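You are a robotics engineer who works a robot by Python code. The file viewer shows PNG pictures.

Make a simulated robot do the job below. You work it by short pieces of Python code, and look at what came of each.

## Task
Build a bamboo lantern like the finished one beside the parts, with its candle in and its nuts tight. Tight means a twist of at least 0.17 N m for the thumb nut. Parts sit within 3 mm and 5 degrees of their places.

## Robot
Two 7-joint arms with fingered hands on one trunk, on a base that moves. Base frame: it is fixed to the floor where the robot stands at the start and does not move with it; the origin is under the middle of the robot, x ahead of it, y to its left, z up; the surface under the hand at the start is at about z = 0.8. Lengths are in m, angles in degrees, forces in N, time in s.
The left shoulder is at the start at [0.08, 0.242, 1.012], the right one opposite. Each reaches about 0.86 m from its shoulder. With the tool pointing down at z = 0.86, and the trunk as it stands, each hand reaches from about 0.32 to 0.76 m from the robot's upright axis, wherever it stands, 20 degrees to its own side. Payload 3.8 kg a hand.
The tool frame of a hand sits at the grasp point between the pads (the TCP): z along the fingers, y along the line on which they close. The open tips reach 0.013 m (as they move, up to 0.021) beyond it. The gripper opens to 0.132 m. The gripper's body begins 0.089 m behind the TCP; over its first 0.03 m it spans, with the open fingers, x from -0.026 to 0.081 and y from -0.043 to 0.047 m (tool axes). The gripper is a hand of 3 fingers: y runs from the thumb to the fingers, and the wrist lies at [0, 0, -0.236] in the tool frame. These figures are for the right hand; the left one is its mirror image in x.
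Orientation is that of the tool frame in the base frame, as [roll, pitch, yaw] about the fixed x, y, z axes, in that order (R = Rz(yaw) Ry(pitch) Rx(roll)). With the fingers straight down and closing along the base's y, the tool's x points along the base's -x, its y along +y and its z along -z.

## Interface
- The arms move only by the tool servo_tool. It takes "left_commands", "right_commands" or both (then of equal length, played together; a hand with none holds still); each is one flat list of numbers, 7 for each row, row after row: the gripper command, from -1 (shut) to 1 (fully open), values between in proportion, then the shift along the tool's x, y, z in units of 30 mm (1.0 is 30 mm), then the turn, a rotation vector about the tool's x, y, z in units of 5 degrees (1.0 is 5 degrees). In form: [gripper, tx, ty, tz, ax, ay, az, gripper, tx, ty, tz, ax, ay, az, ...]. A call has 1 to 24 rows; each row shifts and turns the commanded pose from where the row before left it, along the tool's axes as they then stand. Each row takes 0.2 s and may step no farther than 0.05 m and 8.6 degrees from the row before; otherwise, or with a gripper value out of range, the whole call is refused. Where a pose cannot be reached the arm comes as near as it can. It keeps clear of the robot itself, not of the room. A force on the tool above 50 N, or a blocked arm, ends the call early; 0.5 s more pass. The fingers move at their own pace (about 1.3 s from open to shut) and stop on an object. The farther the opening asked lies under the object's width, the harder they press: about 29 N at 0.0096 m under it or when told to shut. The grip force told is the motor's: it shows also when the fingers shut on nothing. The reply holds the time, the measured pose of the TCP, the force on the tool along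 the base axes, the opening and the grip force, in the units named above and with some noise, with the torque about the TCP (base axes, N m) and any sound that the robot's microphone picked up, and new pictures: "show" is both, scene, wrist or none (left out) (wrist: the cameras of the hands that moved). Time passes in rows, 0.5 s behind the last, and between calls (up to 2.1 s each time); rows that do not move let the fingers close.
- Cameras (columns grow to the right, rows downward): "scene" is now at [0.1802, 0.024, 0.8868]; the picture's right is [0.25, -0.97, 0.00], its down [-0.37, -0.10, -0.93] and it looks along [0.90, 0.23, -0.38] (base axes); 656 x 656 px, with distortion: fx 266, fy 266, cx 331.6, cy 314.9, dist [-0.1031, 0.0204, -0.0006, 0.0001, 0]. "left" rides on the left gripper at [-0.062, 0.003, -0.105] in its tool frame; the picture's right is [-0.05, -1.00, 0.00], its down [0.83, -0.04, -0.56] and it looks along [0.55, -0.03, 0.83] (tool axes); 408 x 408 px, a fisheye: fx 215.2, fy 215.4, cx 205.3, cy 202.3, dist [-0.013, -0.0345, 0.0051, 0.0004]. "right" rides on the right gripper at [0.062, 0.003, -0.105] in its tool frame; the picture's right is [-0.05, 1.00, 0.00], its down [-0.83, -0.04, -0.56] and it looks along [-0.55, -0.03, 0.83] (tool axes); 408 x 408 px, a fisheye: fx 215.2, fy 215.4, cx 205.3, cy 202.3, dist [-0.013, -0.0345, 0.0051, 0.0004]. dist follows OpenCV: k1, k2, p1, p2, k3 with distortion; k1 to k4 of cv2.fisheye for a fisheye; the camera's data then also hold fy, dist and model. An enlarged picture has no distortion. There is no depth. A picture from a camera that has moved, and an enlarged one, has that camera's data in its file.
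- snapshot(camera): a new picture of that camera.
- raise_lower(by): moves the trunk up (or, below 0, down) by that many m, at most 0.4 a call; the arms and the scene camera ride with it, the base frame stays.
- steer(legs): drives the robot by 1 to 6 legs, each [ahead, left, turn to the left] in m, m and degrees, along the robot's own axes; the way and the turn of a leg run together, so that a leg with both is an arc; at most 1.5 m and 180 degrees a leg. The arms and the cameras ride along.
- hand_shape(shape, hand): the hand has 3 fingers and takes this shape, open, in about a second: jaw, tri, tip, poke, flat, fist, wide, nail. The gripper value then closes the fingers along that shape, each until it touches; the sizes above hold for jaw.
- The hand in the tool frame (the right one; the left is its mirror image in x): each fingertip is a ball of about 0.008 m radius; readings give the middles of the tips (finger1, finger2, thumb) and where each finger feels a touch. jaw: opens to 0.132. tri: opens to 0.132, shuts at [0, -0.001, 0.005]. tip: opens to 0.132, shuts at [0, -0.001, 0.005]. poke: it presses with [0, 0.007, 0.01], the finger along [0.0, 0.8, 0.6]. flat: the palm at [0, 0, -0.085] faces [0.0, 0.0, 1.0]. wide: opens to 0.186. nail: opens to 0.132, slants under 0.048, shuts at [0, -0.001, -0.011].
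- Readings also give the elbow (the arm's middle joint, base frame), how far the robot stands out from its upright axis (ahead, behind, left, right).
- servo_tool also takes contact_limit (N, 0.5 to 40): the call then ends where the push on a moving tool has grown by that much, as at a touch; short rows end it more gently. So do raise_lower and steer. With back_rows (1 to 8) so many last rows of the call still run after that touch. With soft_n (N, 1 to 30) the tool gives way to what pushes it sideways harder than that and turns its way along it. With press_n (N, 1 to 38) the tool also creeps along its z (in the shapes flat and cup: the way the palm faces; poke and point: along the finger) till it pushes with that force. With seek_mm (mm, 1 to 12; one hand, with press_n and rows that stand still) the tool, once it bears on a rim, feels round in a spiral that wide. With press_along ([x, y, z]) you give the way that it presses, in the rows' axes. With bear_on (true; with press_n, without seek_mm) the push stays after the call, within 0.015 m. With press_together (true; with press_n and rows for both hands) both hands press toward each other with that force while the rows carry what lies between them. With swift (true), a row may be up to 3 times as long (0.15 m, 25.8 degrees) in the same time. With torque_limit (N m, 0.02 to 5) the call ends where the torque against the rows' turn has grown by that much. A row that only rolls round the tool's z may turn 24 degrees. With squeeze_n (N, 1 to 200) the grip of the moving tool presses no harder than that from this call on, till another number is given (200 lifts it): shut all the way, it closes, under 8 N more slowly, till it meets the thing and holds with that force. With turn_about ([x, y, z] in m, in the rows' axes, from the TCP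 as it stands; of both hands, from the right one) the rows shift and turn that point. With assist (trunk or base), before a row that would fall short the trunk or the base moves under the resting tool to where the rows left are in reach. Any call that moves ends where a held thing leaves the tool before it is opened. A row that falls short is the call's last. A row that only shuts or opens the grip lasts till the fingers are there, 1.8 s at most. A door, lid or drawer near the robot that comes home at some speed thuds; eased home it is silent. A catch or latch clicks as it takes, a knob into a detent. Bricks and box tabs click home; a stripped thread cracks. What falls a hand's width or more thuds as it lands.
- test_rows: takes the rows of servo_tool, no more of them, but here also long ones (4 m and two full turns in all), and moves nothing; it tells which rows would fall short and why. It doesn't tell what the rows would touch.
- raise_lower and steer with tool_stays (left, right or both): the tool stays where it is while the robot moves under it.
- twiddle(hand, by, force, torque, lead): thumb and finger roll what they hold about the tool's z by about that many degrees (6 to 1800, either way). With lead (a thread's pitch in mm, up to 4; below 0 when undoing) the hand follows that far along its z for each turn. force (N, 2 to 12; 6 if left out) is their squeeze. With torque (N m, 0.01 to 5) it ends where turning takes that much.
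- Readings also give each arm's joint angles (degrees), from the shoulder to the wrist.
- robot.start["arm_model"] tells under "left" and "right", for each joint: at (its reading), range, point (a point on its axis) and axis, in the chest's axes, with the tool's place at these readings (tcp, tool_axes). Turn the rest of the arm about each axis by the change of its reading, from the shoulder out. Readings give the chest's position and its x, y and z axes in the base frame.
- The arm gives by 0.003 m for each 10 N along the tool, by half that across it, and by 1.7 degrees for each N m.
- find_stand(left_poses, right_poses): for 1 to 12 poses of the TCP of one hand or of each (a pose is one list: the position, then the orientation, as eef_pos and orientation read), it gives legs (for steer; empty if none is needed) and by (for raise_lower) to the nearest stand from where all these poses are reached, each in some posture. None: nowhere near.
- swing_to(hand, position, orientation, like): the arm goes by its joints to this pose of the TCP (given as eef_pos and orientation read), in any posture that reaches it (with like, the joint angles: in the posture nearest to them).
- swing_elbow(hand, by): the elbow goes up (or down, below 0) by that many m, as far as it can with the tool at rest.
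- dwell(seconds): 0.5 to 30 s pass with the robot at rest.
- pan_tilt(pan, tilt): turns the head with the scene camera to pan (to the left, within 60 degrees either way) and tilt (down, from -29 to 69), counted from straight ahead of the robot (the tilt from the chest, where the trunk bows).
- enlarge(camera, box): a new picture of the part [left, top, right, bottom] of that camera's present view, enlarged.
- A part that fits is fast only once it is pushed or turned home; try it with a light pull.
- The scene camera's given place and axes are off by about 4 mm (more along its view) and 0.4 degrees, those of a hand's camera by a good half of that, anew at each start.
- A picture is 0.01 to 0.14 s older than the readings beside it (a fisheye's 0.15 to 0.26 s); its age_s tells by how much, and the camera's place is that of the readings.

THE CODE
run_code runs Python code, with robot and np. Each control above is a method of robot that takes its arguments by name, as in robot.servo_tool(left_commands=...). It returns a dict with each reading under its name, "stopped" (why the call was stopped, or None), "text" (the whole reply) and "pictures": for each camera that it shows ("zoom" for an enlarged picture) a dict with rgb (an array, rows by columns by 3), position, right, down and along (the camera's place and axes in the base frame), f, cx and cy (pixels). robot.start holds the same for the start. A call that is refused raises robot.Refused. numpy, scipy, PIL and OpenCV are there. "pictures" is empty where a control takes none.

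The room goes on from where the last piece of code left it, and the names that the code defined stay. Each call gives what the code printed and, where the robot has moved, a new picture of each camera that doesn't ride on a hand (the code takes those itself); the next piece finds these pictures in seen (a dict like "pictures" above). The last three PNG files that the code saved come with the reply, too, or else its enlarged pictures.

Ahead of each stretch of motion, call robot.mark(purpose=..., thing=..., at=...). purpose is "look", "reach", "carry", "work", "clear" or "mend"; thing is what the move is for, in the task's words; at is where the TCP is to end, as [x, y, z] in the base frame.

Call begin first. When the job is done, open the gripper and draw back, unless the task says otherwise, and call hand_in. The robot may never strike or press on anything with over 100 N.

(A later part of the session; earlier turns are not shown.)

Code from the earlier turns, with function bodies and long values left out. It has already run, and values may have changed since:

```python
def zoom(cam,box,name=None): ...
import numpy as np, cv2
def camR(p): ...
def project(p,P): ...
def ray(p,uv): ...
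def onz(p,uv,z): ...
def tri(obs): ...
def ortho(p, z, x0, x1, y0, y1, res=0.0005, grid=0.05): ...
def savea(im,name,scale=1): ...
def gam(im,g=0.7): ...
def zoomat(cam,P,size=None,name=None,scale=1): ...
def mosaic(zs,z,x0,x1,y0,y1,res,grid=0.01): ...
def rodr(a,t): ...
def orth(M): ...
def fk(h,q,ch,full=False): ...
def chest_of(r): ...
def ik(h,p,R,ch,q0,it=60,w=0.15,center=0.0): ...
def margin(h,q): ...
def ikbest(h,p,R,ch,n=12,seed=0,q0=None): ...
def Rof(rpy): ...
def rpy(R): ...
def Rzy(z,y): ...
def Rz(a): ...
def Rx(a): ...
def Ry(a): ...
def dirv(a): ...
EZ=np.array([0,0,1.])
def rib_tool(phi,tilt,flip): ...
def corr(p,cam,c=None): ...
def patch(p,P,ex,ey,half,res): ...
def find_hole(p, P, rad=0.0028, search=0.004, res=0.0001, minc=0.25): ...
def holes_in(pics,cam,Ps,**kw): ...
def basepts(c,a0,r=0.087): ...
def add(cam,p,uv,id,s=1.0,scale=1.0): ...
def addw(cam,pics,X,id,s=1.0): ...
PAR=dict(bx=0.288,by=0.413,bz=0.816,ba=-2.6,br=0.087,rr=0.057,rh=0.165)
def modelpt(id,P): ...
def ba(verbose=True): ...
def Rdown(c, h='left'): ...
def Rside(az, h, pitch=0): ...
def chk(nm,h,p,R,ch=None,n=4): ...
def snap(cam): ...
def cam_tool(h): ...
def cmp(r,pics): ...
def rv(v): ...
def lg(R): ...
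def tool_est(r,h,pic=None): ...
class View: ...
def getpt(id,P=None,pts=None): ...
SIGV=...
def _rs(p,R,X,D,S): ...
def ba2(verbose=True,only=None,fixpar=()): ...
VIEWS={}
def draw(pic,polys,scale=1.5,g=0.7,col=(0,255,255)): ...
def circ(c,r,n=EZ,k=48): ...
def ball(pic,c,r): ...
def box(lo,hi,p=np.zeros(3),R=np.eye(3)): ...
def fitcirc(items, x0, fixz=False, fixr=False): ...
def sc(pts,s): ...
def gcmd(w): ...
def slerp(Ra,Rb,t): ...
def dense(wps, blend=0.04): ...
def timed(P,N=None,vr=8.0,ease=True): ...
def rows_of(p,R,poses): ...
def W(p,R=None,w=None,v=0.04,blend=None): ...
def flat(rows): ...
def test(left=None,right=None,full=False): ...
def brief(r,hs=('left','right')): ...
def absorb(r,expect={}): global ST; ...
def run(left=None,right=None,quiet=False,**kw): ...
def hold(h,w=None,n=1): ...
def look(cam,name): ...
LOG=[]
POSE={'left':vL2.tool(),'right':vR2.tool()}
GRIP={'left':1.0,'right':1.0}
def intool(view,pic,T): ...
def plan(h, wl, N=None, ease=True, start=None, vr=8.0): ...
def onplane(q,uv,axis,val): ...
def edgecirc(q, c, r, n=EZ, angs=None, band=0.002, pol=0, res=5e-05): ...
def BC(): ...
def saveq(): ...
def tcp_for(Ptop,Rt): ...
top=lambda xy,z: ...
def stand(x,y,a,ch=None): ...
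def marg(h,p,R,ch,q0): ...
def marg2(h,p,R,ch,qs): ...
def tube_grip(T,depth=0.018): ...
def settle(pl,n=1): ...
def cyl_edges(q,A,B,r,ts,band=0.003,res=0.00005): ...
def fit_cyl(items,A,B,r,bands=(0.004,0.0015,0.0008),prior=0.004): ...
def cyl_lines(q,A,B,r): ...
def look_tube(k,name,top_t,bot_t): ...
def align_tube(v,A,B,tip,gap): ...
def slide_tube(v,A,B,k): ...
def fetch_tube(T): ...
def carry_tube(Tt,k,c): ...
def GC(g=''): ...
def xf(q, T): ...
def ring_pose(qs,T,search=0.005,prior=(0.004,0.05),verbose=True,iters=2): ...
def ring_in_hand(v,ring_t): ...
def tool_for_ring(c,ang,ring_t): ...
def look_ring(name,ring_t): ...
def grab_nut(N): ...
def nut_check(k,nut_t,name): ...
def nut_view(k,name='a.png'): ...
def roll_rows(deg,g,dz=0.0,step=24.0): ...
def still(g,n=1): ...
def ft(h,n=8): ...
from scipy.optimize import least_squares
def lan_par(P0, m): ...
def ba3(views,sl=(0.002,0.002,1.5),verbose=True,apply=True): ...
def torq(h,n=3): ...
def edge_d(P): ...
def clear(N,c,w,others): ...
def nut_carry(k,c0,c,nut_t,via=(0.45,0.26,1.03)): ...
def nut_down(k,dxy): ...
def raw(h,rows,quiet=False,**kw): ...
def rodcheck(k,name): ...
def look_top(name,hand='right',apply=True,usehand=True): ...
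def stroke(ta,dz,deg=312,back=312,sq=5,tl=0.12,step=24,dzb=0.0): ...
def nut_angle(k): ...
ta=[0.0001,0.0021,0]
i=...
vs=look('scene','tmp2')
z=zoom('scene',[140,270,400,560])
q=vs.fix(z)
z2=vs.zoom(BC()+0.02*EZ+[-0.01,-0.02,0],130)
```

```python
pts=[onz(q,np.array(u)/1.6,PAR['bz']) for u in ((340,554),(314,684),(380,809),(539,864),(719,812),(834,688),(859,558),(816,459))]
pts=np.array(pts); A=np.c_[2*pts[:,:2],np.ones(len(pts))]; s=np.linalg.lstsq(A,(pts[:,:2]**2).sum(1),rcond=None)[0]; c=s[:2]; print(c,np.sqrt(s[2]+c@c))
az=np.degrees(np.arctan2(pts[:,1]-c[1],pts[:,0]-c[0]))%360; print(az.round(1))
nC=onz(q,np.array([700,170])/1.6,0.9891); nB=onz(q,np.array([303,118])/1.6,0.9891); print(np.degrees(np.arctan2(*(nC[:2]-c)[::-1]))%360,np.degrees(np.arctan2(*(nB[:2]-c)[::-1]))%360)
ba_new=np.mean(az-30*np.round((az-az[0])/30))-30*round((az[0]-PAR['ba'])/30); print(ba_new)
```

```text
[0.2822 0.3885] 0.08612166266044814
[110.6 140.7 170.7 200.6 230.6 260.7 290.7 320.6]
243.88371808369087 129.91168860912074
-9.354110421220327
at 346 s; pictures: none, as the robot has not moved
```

```python
PAR.update(lan_par(PAR,np.array([c[0]-PAR['bx'],c[1]-PAR['by'],ba_new-PAR['ba']])))
v,vs=look_top('64',usehand=False)
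rod=getpt(('RT',2)); print(rod)
robot.mark(purpose='mend',thing='thumb nut',at=[rod[0],rod[1],0.990])
p,R=POSE['right']; R2=Rdown(200,'right'); pe=np.array([rod[0],rod[1],1.006])-R2@np.array([0,0.002,0])
r=run(right=plan('right',[W(p+[0,0.002,0.017],v=0.008)]),contact_limit=6)
# wind back while crossing over to the nut, fingers opening
p,R=POSE['right']; turn=(200-rpy(R)[2]); n=13; g=gcmd(0.030)
poses=[(p+(pe-p)*(i+1)/n,Rdown(rpy(R)[2]+turn*(i+1)/n,'right'),g) for i in range(n)]
rows=rows_of(p,R,poses); print(turn, np.round(rows[:2],2))
try: print(robot.test_rows(right_commands=flat(rows))['text'][:200])
except Exception as e: print(e)
```

```text
lantern moved [ 0.74 -0.73] mm 0.26 deg; rms 1.68 [('S64', 13, [-0.0, 0.0, -0.5], [-0.12, -0.21, 0.0])]
tool-POSE [-0.1  0.2 -0.4] {'bx': 0.283, 'by': 0.3877, 'ba': -9.0947}
[0.2601 0.3366 0.9892]
t 348.6 stopped: None
  right [0.2749 0.3622 1.0069] [-179.6   -0.2  -96.3] F [0.5, 0.1, -0.7] T [0.01, -0.01, -0.01] w 0.0 f 4.6 q [94.1, 51.5, -66.6, 119.5, -82.5, 93.4, 139.6]
  > right joints allow a turn about the tool's z of: [30.0, -310.0]
296.25855358389265 [[-0.55  0.07  0.03  0.   -0.07 -0.06 -4.56]
 [-0.55  0.06  0.05  0.    0.    0.   -4.56]]
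every row is in reach
right fingertips at the last pose, as now bent (base frame): [[0.25, 0.328, 1.002], [0.266, 0.353, 1.001], [0.261, 0.334, 1.003]]
at 349 s; pictures: scene, 1412_zoom.png, 1413_zoom.png, 1414_zoom.png
```

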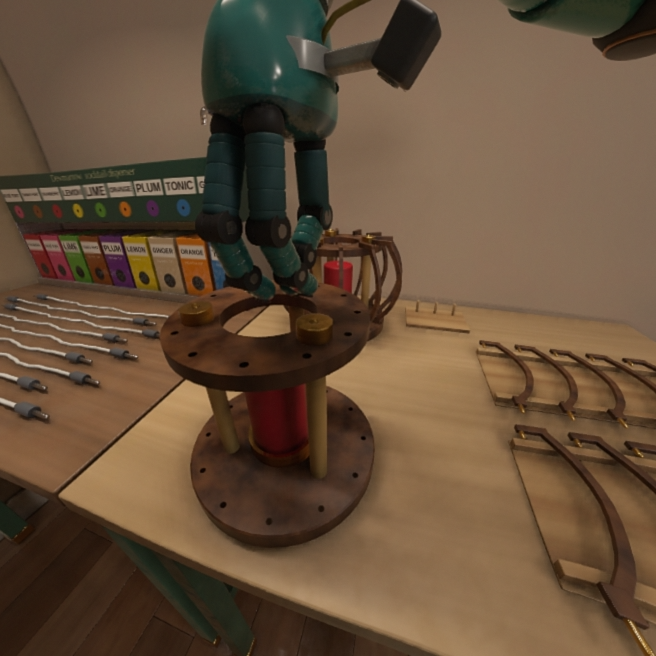

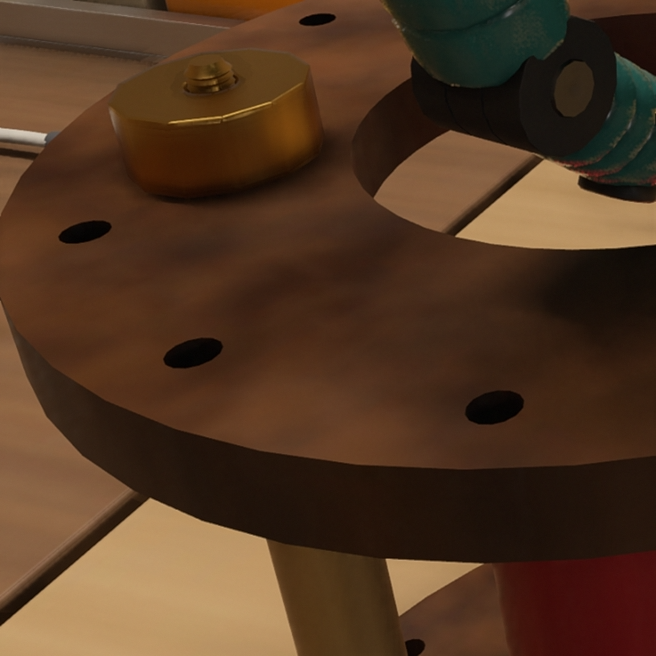

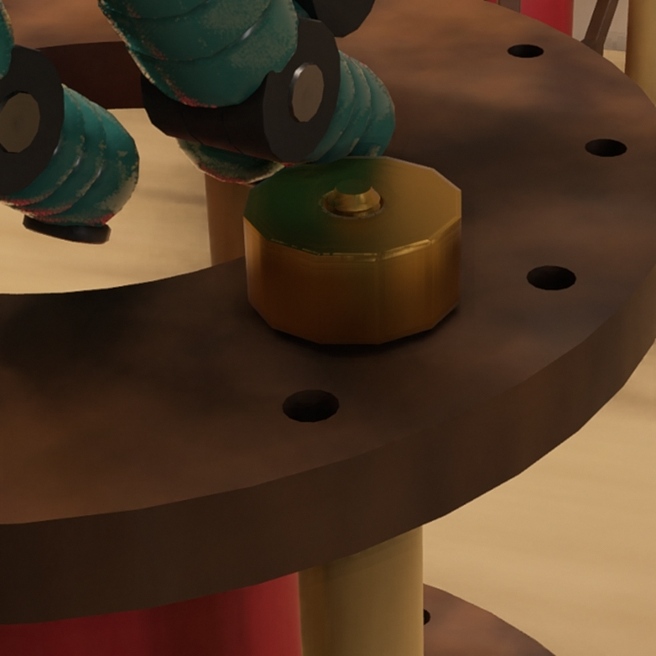

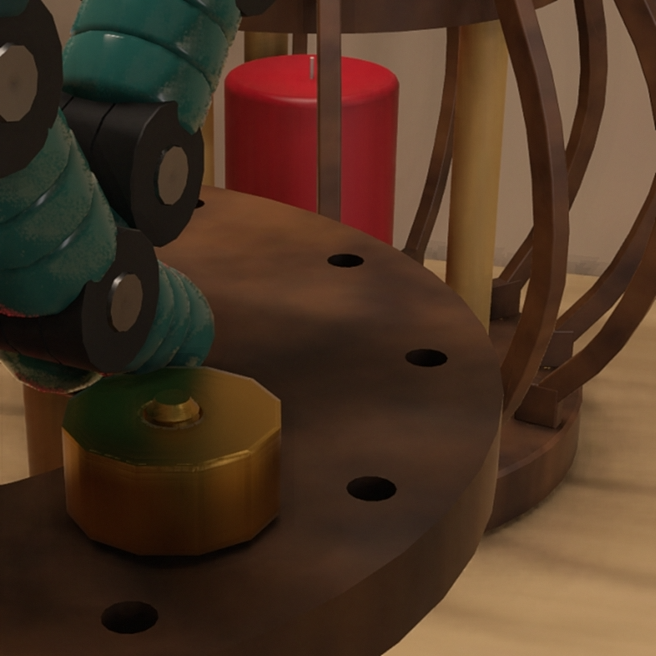

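```python
def fit_both(vs,apply=False):
    P0=dict(PAR); keys=['bx','by','ba','gx1','gy1','gz1','ga1']
    def res(x):
        P=dict(P0); P.update({k:P0[k]+x[i] for i,k in enumerate(keys)}); d=x[7:13]; p,R=vs.pose(d); out=[d/SIGV['scene']]
        for id,u,s in vs.obs:
            X=R.T@(getpt(id,P)-p); X/=np.linalg.norm(X); out.append((X-u)/s)
        return np.concatenate(out)
    f=least_squares(res,np.zeros(13),x_scale=np.r_[1e-3,1e-3,.5,1e-3,1e-3,1e-3,.5,[1e-3]*6],loss='soft_l1',f_scale=2)
    P=dict(P0); P.update({k:P0[k]+f.x[i] for i,k in enumerate(keys)})
    print({k:round(float(P[k]),4) for k in keys},'ring-base',round((P['gx1']-P['bx'])*1e3,2),round((P['gy1']-P['by'])*1e3,2),round((P['gz1']-P['bz'])*1e3,2),round(P['ga1']-P['ba'],2),'rms %.2f'%np.sqrt(np.mean(f.fun**2)),len(vs.obs))
    print([(o[0][:2],round(float(np.linalg.norm(f.fun[6+3*i:9+3*i])),1)) for i,o in enumerate(vs.obs)])
    if apply: PAR.update({k:float(P[k]) for k in keys}); vs.d=f.x[7:13]
v,vs=look_top('65',usehand=False); fit_both(vs)
for n in ('S64','S62','S61','S55','S42'): fit_both(VIEWS[n])
savea(gam(vs.zs[0]['rgb']),'a.png',0.5)
```

```text
lantern moved [-0.04 -0.02] mm 0.0 deg; rms 1.70 [('S65', 13, [0.0, 0.0, -0.4], [-0.12, -0.21, -0.0])]
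tool-POSE [-0.3 -0.2  0.3] {'bx': 0.2829, 'by': 0.3877, 'ba': -9.0929}
{'bx': 0.282, 'by': 0.3885, 'ba': -9.4209, 'gx1': 0.2826, 'gy1': 0.3887, 'gz1': 0.9746, 'ga1': -9.0095} ring-base 0.52 0.25 151.9 0.41 rms 0.29 13
[(('B', 4), 0.4), (('B', 5), 0.2), (('B', 6), 0.2), (('B', 9), 0.3), (('B', 10), 0.3), (('B', 11), 0.2), (('G', 3), 1.3), (('G', 6), 0.5), (('G', 7), 0.2), (('G', 8), 0.2), (('G', 9), 0.6), (('G', 10), 0.3), (('G', 11), 0.1)]
{'bx': 0.2822, 'by': 0.3885, 'ba': -9.4203, 'gx1': 0.2826, 'gy1': 0.3887, 'gz1': 0.9746, 'ga1': -9.0141} ring-base 0.46 0.21 151.98 0.41 rms 0.25 13
[(('B', 4), 0.4), (('B', 5), 0.2), (('B', 6), 0.4), (('B', 9), 0.4), (('B', 10), 0.4), (('B', 11), 0.2), (('G', 3), 0.9), (('G', 6), 0.3), (('G', 7), 0.3), (('G', 8), 0.2), (('G', 9), 0.5), (('G', 10), 0.2), (('G', 11), 0.3)]
{'bx': 0.2907, 'by': 0.4133, 'ba': -5.0538, 'gx1': 0.2911, 'gy1': 0.4136, 'gz1': 0.9746, 'ga1': -4.6576} ring-base 0.44 0.27 151.91 0.4 rms 0.26 14
[(('B', 4), 0.4), (('B', 5), 0.4), (('B', 6), 0.4), (('B', 7), 0.4), (('B', 8), 0.1), (('B', 9), 0.2), (('B', 10), 0.2), (('B', 11), 0.2), (('G', 0), 0.3), (('G', 3), 1.1), (('G', 6), 0.2), (('G', 7), 0.3), (('G', 9), 0.6), (('G', 10), 0.4)]
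{'bx': 0.2908, 'by': 0.4133, 'ba': -4.8996, 'gx1': 0.291, 'gy1': 0.4139, 'gz1': 0.9746, 'ga1': -4.9345} ring-base 0.12 0.58 151.93 -0.03 rms 0.34 15
[(('B', 4), 0.5), (('B', 5), 0.3), (('B', 6), 0.2), (('B', 7), 0.5), (('B', 8), 0.0), (('B', 9), 0.2), (('B', 10), 0.1), (('B', 11), 0.2), (('G', 0), 0.5), (('G', 3), 1.2), (('G', 6), 0.6), (('G', 7), 0.3), (('G', 8), 1.3), (('G', 9), 0.5), (('G', 10), 0.3)]
{'bx': 0.291, 'by': 0.4128, 'ba': -4.6991, 'gx1': 0.291, 'gy1': 0.4134, 'gz1': 0.9747, 'ga1': -4.7942} ring-base -0.01 0.55 152.03 -0.1 rms 0.17 16
[(('B', 4), 0.1), (('B', 5), 0.2), (('B', 6), 0.2), (('B', 7), 0.1), (('B', 8), 0.0), (('B', 9), 0.2), (('B', 10), 0.1), (('B', 11), 0.1), (('G', 0), 0.4), (('G', 2), 0.6), (('G', 6), 0.0), (('G', 7), 0.4), (('G', 8), 0.3), (('G', 9), 0.2), (('G', 10), 0.2), (('G', 11), 0.1)]
{'bx': 0.2915, 'by': 0.4107, 'ba': -3.2895, 'gx1': 0.2912, 'gy1': 0.4114, 'gz1': 0.9747, 'ga1': -3.4779} ring-base -0.22 0.64 152.04 -0.19 rms 0.24 17
[(('B', 4), 0.3), (('B', 5), 0.3), (('B', 6), 0.3), (('B', 7), 0.2), (('B', 8), 0.4), (('B', 9), 0.2), (('B', 10), 0.3), (('B', 11), 0.3), (('G', 2), 0.6), (('G', 3), 0.4), (('G', 4), 0.3), (('G', 6), 0.6), (('G', 7), 0.6), (('G', 8), 0.2), (('G', 9), 0.3), (('G', 10), 0.3), (('G', 11), 0.5)]
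at 349 s; pictures: a.png
```

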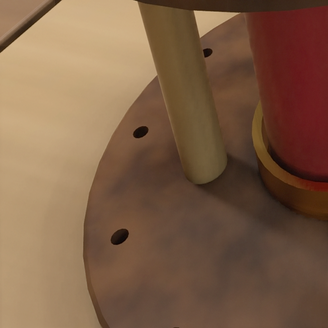

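```python
fit_both(vs,apply=True)
rod=getpt(('RT',2)); p,R=POSE['right']; R2=Rdown(203,'right'); pe=np.array([rod[0],rod[1],1.006])-R2@np.array([0,0.002,0]); y0=rpy(R)[2]; turn=203-y0; g=gcmd(0.031)
def cross(n): return [(p+(pe-p)*(i+1)/n,Rdown(y0+turn*(i+1)/n,'right'),g) for i in range(n)]
try: r=run(right=settle(cross(13),2))
except robot.Refused as e:
    print('refused',e); r=run(right=settle(cross(37),2))
pt,Rt,d=rodcheck(2,'66')
```

```text
{'bx': 0.282, 'by': 0.3885, 'ba': -9.4209, 'gx1': 0.2826, 'gy1': 0.3887, 'gz1': 0.9746, 'ga1': -9.0095} ring-base 0.52 0.25 151.9 0.41 rms 0.29 13
[(('B', 4), 0.4), (('B', 5), 0.2), (('B', 6), 0.2), (('B', 9), 0.3), (('B', 10), 0.3), (('B', 11), 0.2), (('G', 3), 1.3), (('G', 6), 0.5), (('G', 7), 0.2), (('G', 8), 0.2), (('G', 9), 0.6), (('G', 10), 0.3), (('G', 11), 0.1)]
refused row 1 steps farther than a row can; nothing moved
t 356.9 stopped: None
  right [0.2599 0.3352 1.0058] [ 179.7    0.1 -156.9] F [0.1, 0.2, 0.0] T [0.01, -0.01, 0.01] w 0.0311 f 0.1 q [87.2, 51.3, -57.7, 126.6, -84.0, 99.1, -154.5]
  > left_mean force: [0.36, -0.18, 0.35]
  > right_mean force: [-0.1, -0.2, 0.52]
  > right joints allow a turn about the tool's z of: [330.0, -10.0]
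lantern moved [0.05 0.06] mm 0.0 deg; rms 0.31 [('S66', 12, [-0.0, -0.0, -0.2], [0.05, -0.02, -0.0])]
lantern moved [-0.  0.] mm 0.0 deg; rms 0.57 [('H66', 7, [0.0, -0.4, -0.0], [0.09, 0.05, -0.23])]
tool-POSE [ 0.6 -0.9 -0.8] {'bx': 0.2821, 'by': 0.3885, 'ba': -9.4208}
[0.2606 0.3343 1.0049] rod in tool mm [ 0.24  3.5  15.82] world [ -1.62   3.26 -15.79] [ 179.5528    0.096  -157.0272]
at 357 s; pictures: scene, a.png
```

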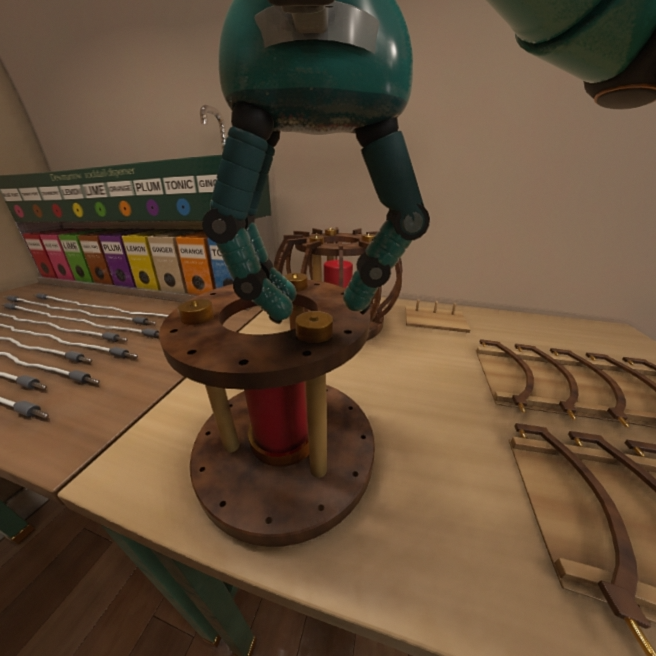

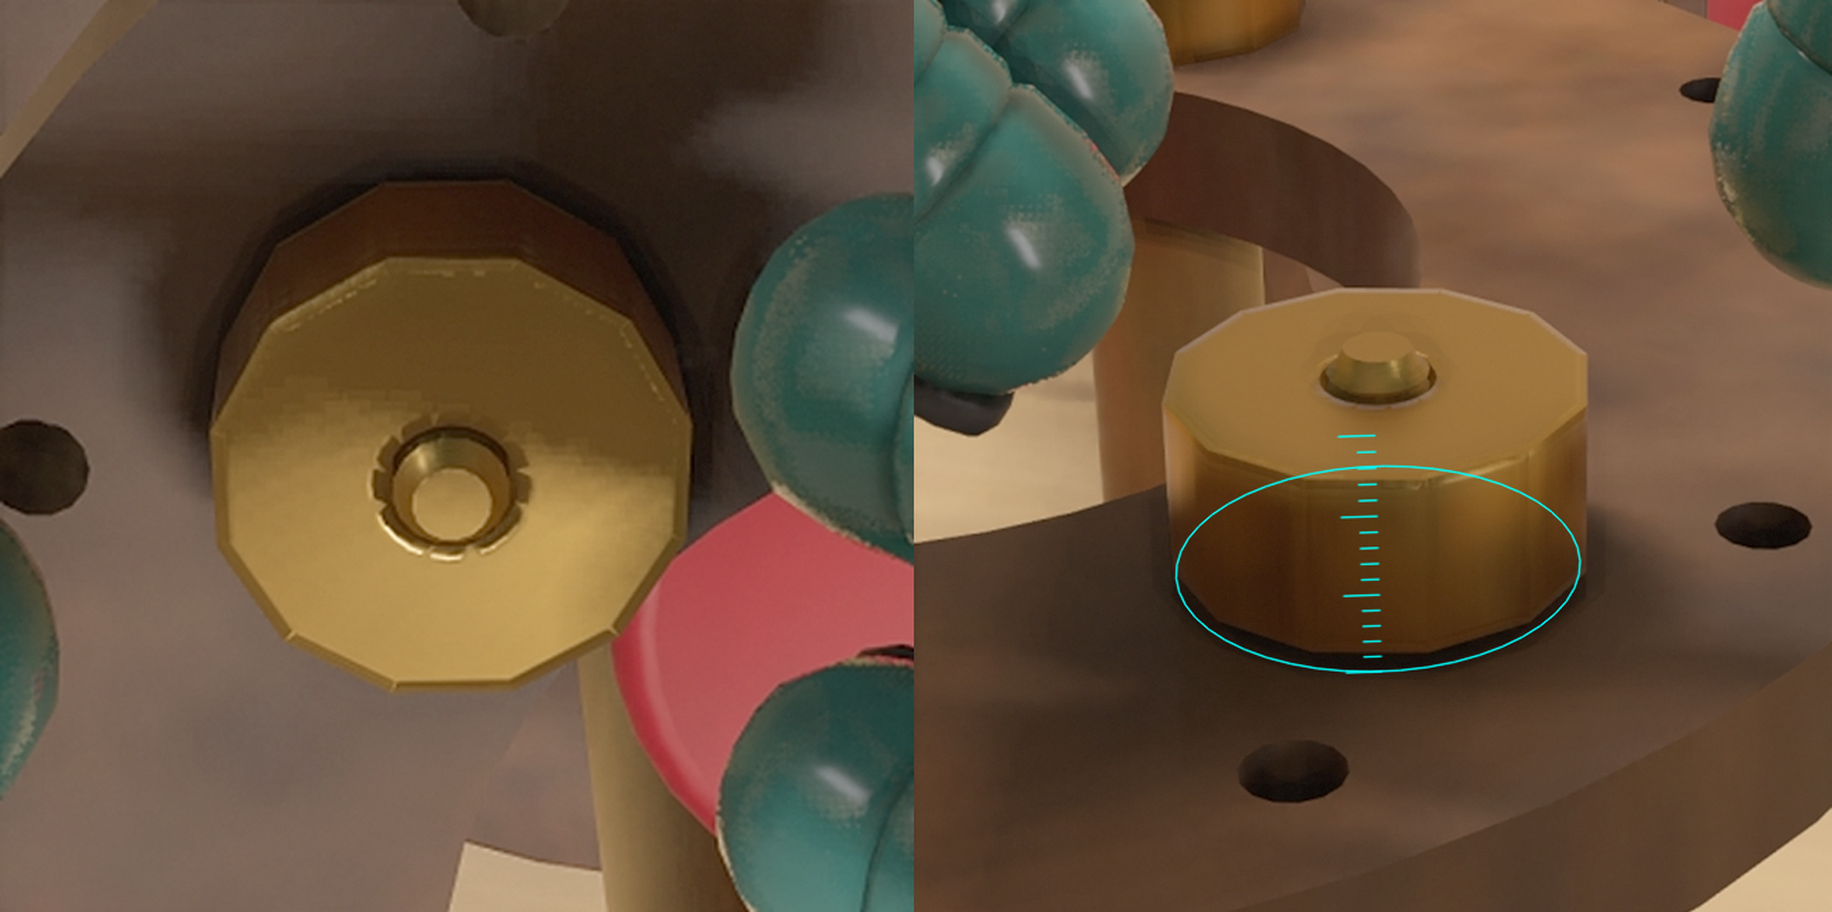

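```python
p,R=POSE['right']; R2=Rdown(205,'right'); goal=np.array([rod[0],rod[1],0.9901])-R2@np.array([0,0.002,0]); pe=p+(goal-pt); g=GRIP['right']
r=run(right=settle(plan('right',[W(pe,R2,v=0.006)]),3),contact_limit=3)
pt,Rt,d=rodcheck(2,'67')
```

```text
t 358.7 stopped: None
  right [0.2594 0.3361 0.9909] [-179.9   -0.  -155. ] F [0.0, 0.2, 0.0] T [-0.02, -0.04, -0.01] w 0.0311 f 0.1 q [85.8, 50.5, -59.1, 126.5, -86.1, 98.6, -156.4]
  > left_mean force: [-0.07, 0.11, -0.28]
  > right_mean force: [-0.13, 0.02, 0.04]
  > right joints allow a turn about the tool's z of: [330.0, -10.0]
lantern moved [-0.01 -0.03] mm -0.0 deg; rms 0.29 [('S67', 13, [0.0, 0.0, -0.2], [0.05, -0.02, 0.0])]
lantern moved [0. 0.] mm -0.0 deg; rms 0.25 [('H67', 6, [-0.0, -0.1, -0.1], [0.06, -0.02, 0.01])]
tool-POSE [ 1.  -0.9 -0.8] {'bx': 0.2821, 'by': 0.3885, 'ba': -9.4248}
[0.2604 0.3352 0.9901] rod in tool mm [0.36 2.76 0.9 ] world [-1.49  2.35 -0.91] [-179.8879    0.0405 -154.9748]
at 359 s; pictures: scene, a.png
```

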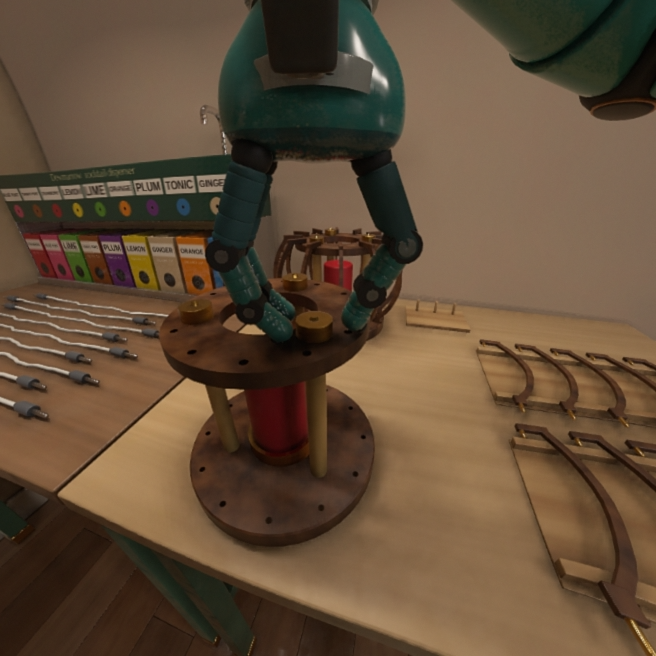

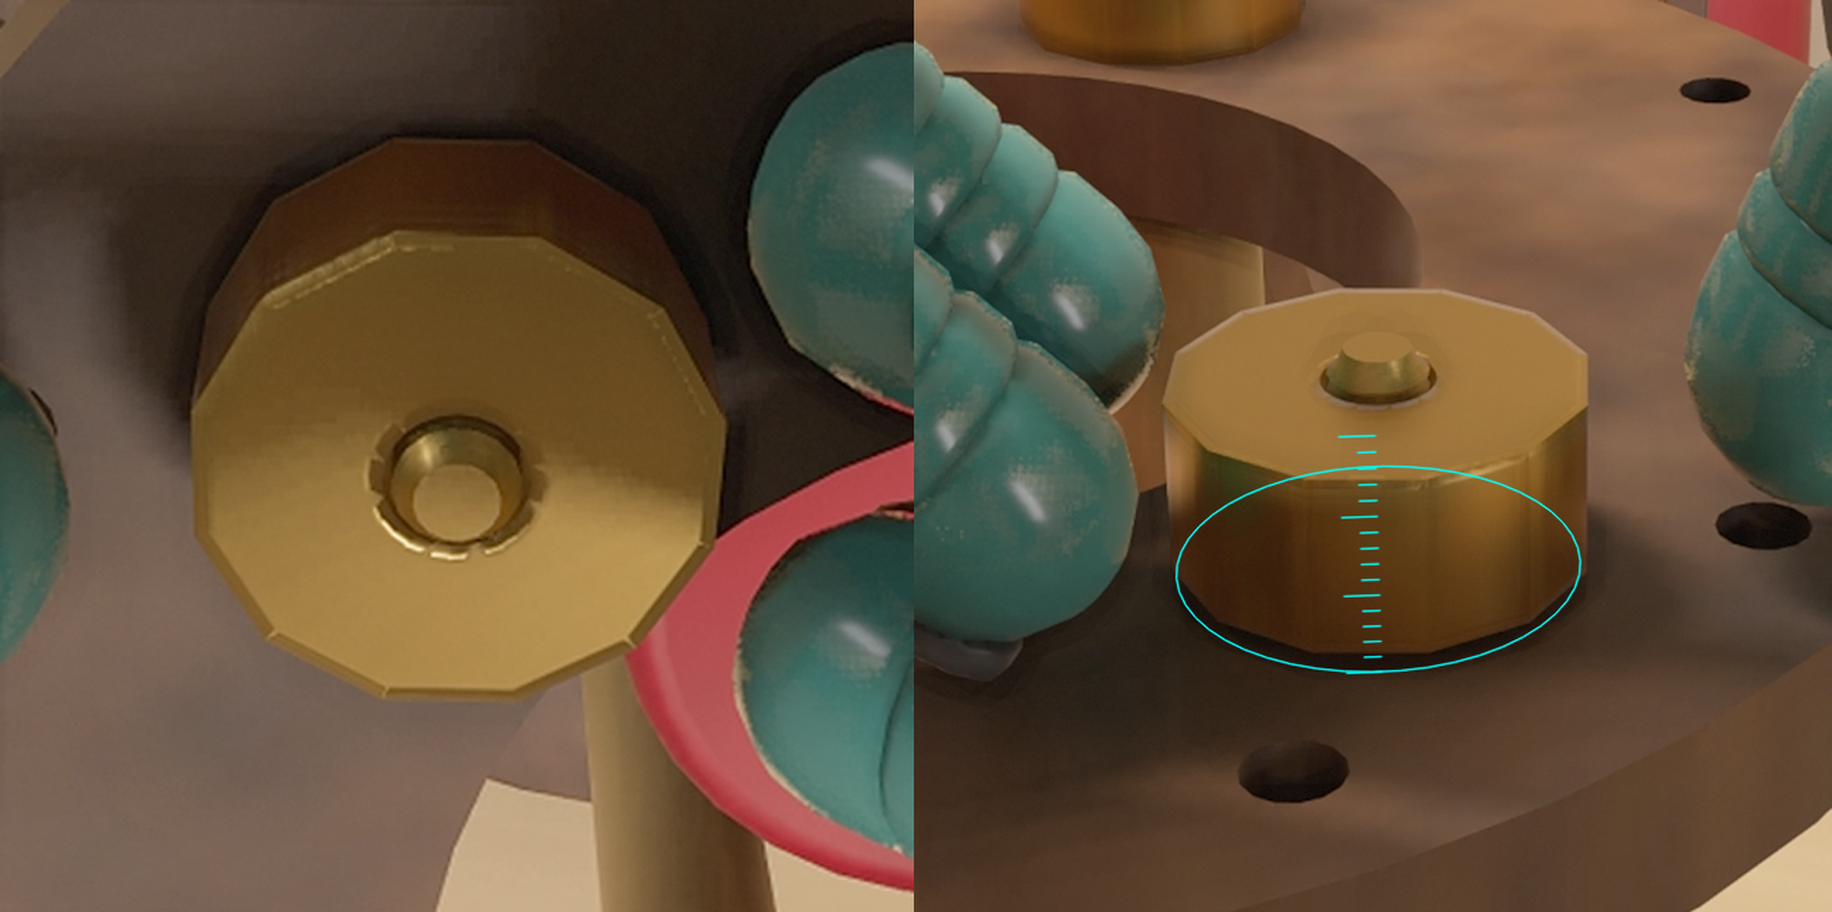

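```python
robot.mark(purpose='work',thing='thumb nut',at=[rod[0],rod[1],0.989])
ta=[0.0002,0.0023,0]
r=raw('right',[[g,0.0001/0.03,0.0004/0.03,0,0,0,0]]+still(-1.0,1)+roll_rows(320,-1.0,dz=0.0006),squeeze_n=5,torque_limit=0.12,turn_about=ta)
pt,Rt,d=rodcheck(2,'68')
```

```text
t 362.8 stopped: None
  right [0.2601 0.3373 0.9912] [-179.9   -0.2 -115.1] F [-0.6, -1.9, 0.9] T [-0.02, 0.01, 0.03] w 0.0162 f 5.1 q [93.4, 53.6, -68.0, 126.2, -83.1, 91.0, 162.7]
  > right_touch: [[0.0067, 0.0112, 0.0068], [-0.0073, 0.0113, 0.0069], [-0.0005, -0.0086, 0.0068]]
  > right joints allow a turn about the tool's z of: [10.0, -330.0]
lantern moved [-0.43 -0.07] mm -0.27 deg; rms 0.30 [('S68', 12, [0.0, 0.0, -0.2], [0.04, -0.02, 0.0])]
tool-POSE [ 0.2 -0.9  1.1] {'bx': 0.2817, 'by': 0.3885, 'ba': -9.6952}
[0.2604 0.3364 0.9923] rod in tool mm [-0.15  2.39  3.12] world [-2.09  1.14 -3.13] [-179.8168   -0.2398 -115.0954]
at 363 s; pictures: scene, a.png
```

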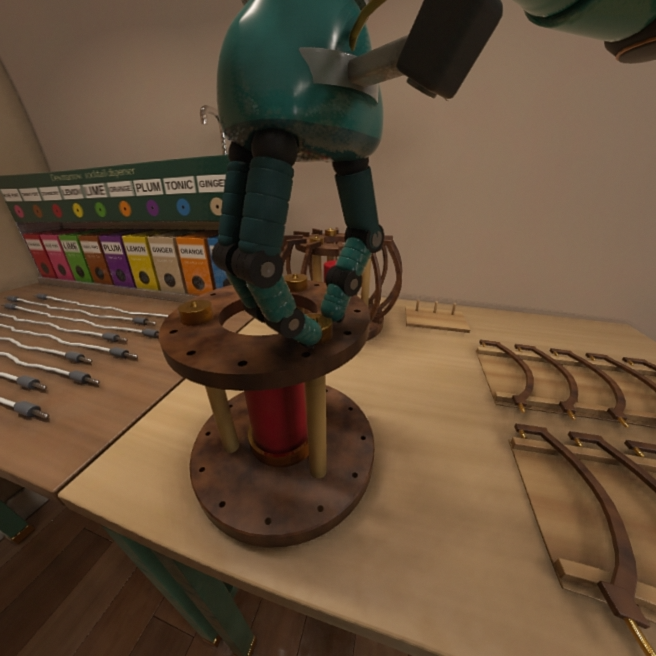

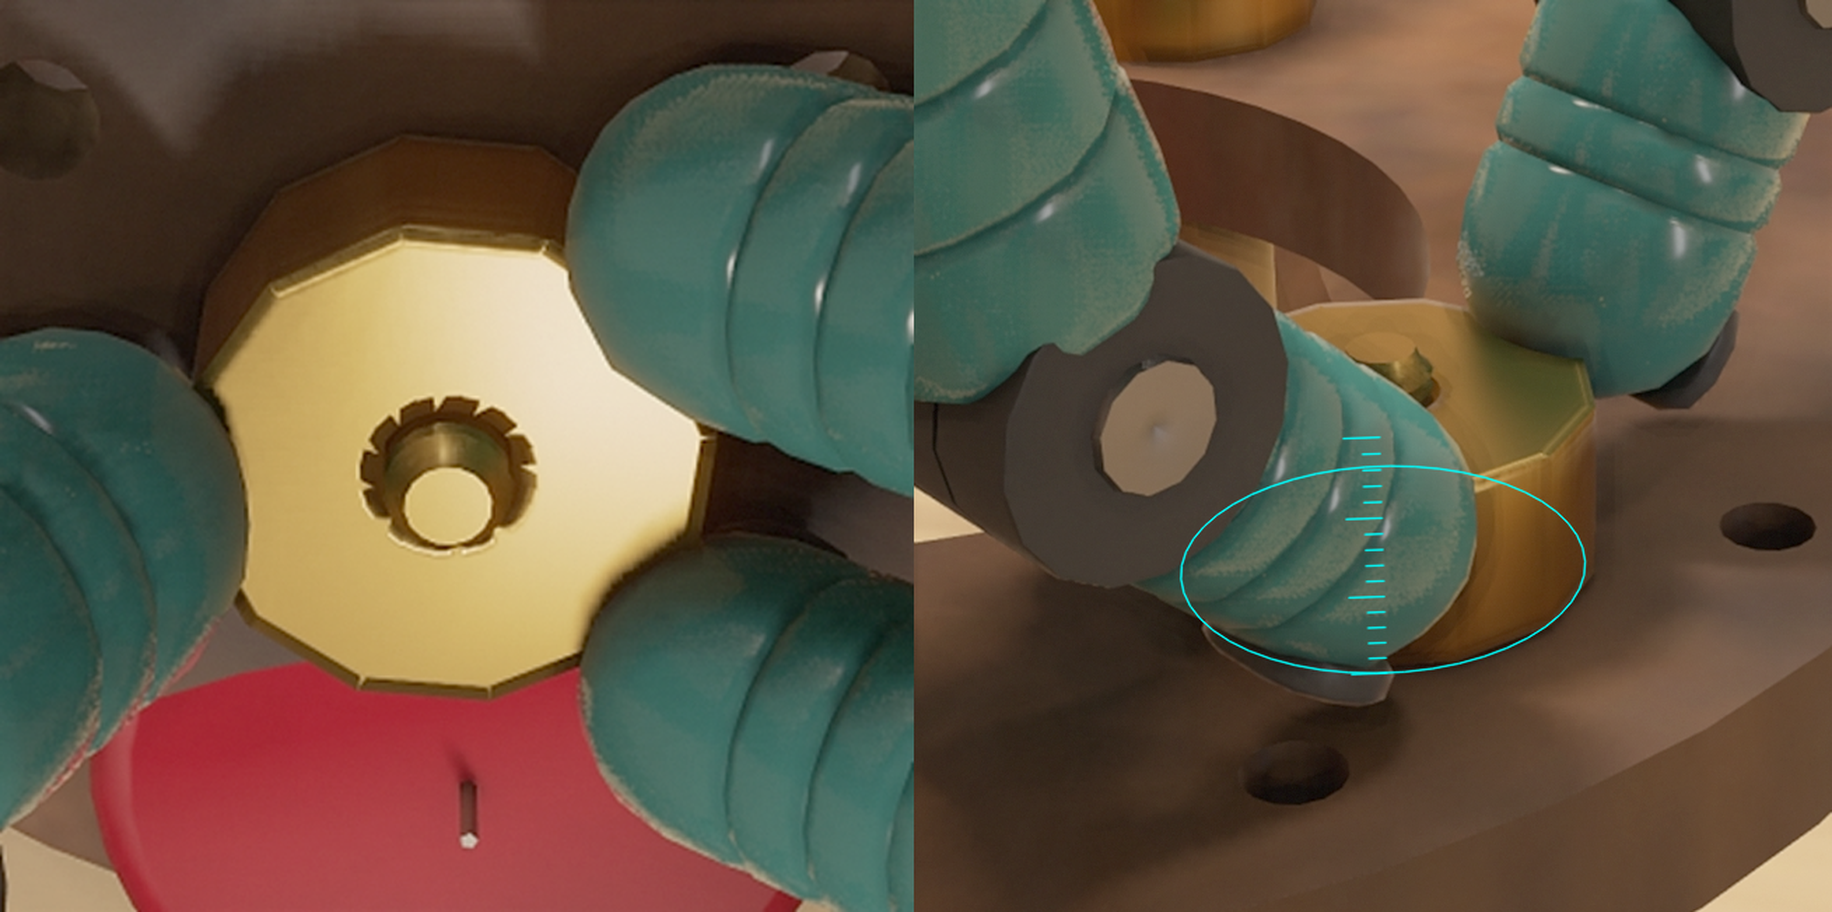

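```python
g=gcmd(0.030)
r=raw('right',still(g,1)+roll_rows(-320,g)+still(g,2),turn_about=ta,torque_limit=0.12)
pt,Rt,d=rodcheck(2,'69')
```

```text
t 367.2 stopped: None
  right [0.259  0.336  0.9913] [-179.8   -0.  -154.8] F [-0.1, 0.5, 0.2] T [-0.01, 0.0, -0.03] w 0.0298 f 0.0 q [85.1, 49.9, -58.7, 126.4, -86.5, 99.1, -156.6]
  > left_mean force: [-0.06, 0.37, -0.04]
  > right_mean force: [0.27, 0.09, 0.08]
  > right joints allow a turn about the tool's z of: [330.0, -10.0]
lantern moved [-0.04  0.06] mm 0.0 deg; rms 0.28 [('S69', 13, [0.0, -0.0, -0.3], [0.05, -0.02, -0.0])]
lantern moved [-0.  0.] mm 0.0 deg; rms 0.84 [('H69', 6, [1.3, -0.3, -0.3], [0.13, 0.04, -0.3])]
tool-POSE [ 0.9 -0.5 -0.8] {'bx': 0.2816, 'by': 0.3885, 'ba': -9.6912}
[0.2599 0.3356 0.9906] rod in tool mm [0.66 2.59 1.4 ] world [-1.69  2.07 -1.4 ] [-179.9969    0.0874 -154.8897]
at 367 s; pictures: scene, a.png
```

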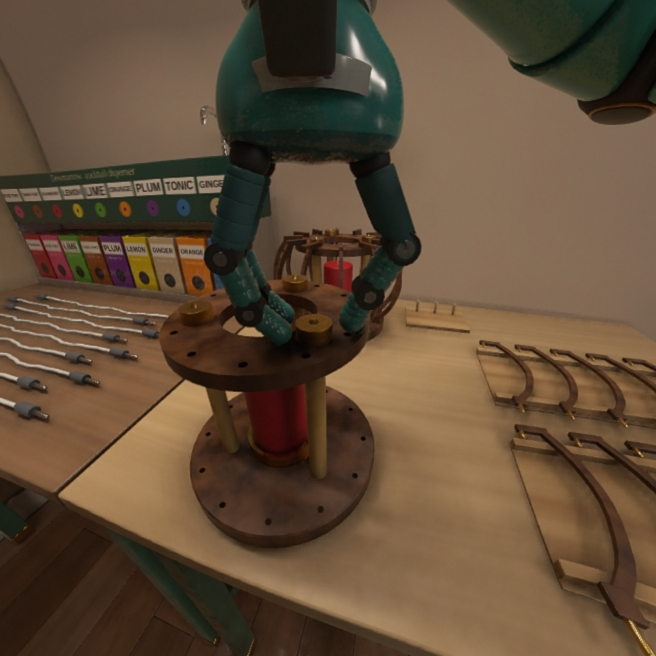

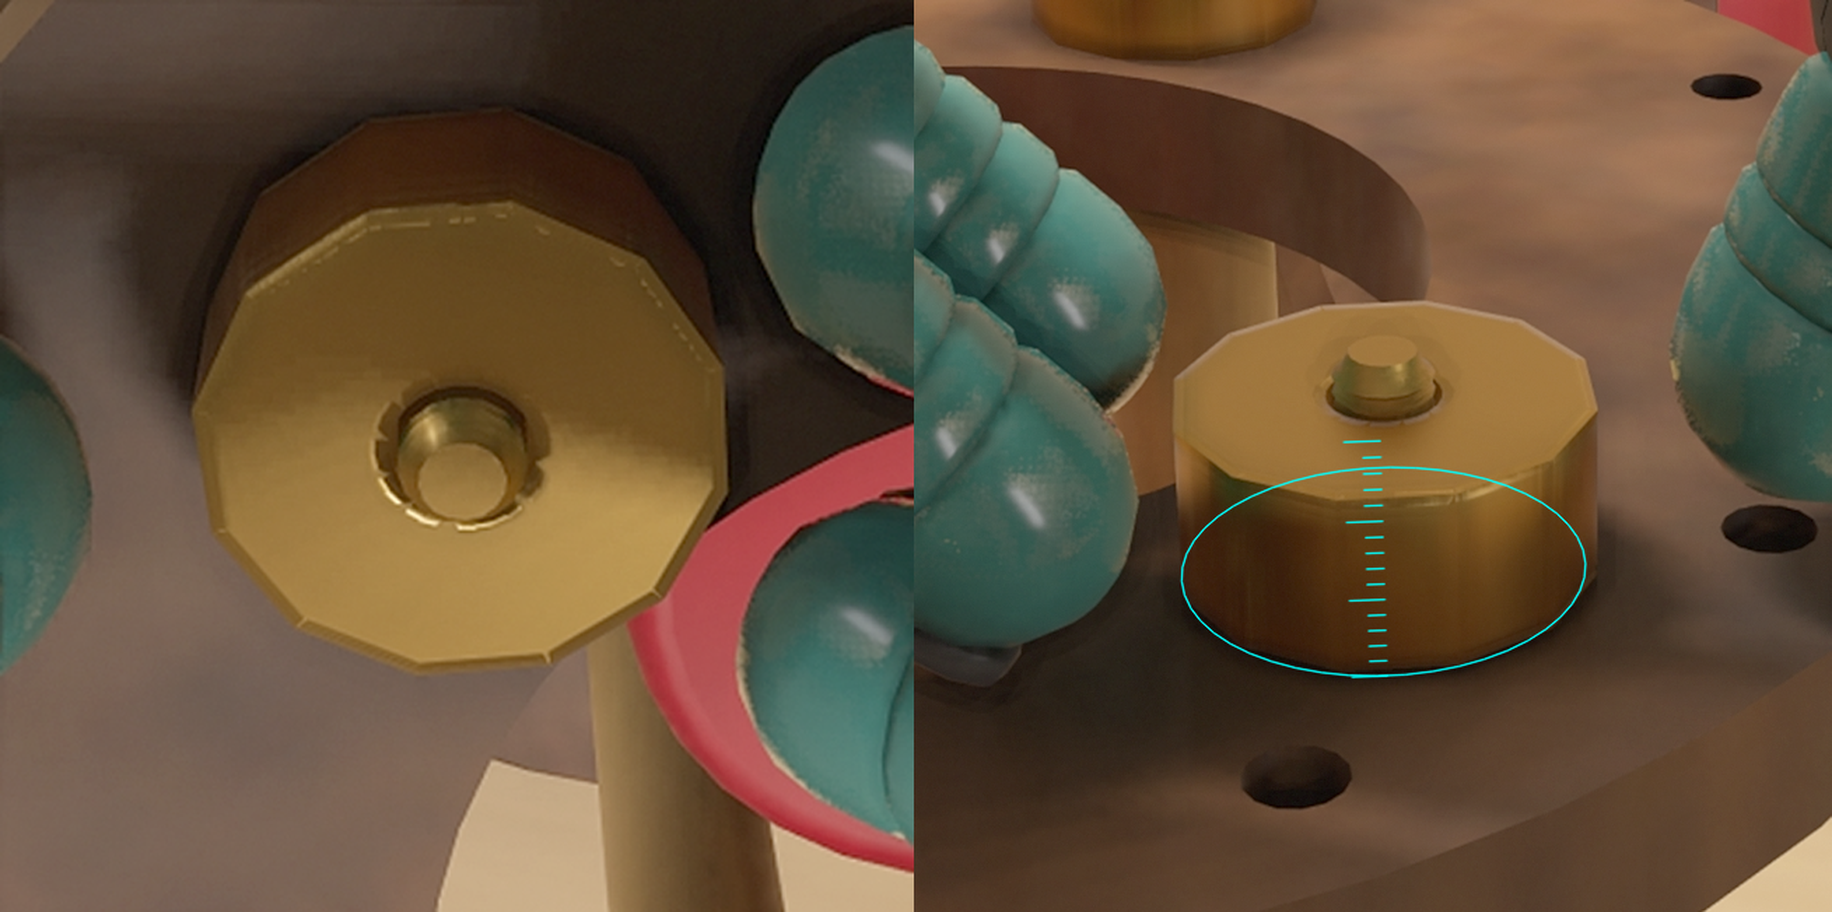

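```python
ta=[0.0003,0.0021,0]
r=raw('right',[[g,0.0003/0.03,0.0005/0.03,0.0016/0.03,0,0,0]]+still(g,1)+still(-1.0,1)+roll_rows(216,-1.0,dz=0.0006),squeeze_n=6,torque_limit=0.1,turn_about=ta)
print(r['right_eef_pos'])
if not r['stopped']:
    r=raw('right',still(-1.0,1)+roll_rows(108,-1.0,step=5,dz=0.0002),squeeze_n=15,torque_limit=0.19,turn_about=ta); print(r['right_fingertips'])
pt,Rt,d=rodcheck(2,'70')
```

```text
t 370.6 stopped: None
  right [0.2576 0.3399 0.989 ] [179.7  -0.1 -11. ] F [1.5, -3.1, 1.2] T [0.0, -0.03, 0.04] w 0.0158 f 6.1 q [90.4, 51.7, -64.8, 125.7, -84.6, 93.9, 59.3]
  > right_touch: [[0.0071, 0.0108, 0.006], [-0.0083, 0.0111, 0.0054], [0.0007, -0.0108, 0.0042]]
  > right joints allow a turn about the tool's z of: [110.0, -230.0]
[0.258, 0.3397, 0.9891]
t 378.0 stopped: None
  right [0.2556 0.3378 0.9929] [ 179.7   -0.2 -118.4] F [-5.9, -3.8, 9.1] T [0.07, 0.02, 0.02] w 0.0134 f 6.5 q [92.7, 53.0, -67.4, 126.1, -83.2, 91.1, 166.4]
  > right_touch: [[0.0073, 0.0051, 0.01], [-0.0089, 0.0129, 0.0087], [-0.0013, -0.009, 0.0087]]
  > right joints allow a turn about the tool's z of: [0.0, -340.0]
[[0.0126, 0.0053, 0.0027], [-0.0123, 0.0173, 0.0046], [0.0006, -0.0085, 0.0011]]
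lantern moved [-0.23  4.2 ] mm -2.54 deg; rms 0.35 [('S70', 10, [0.0, -0.3, -0.0], [0.01, -0.01, -0.0])]
lantern moved [-0.  0.] mm -0.0 deg; rms 0.73 [('H70', 4, [0.5, -0.6, -0.7], [-0.13, 0.01, 0.2])]
tool-POSE [ 0.3 -0.8 -0.9] {'bx': 0.2814, 'by': 0.3927, 'ba': -12.2356}
[0.2559 0.337  0.9919] rod in tool mm [-5.15  2.9   2.75] world [-0.13  5.9  -2.77] [ 179.8013   -0.3094 -118.2448]
at 378 s; pictures: scene, a.png
```

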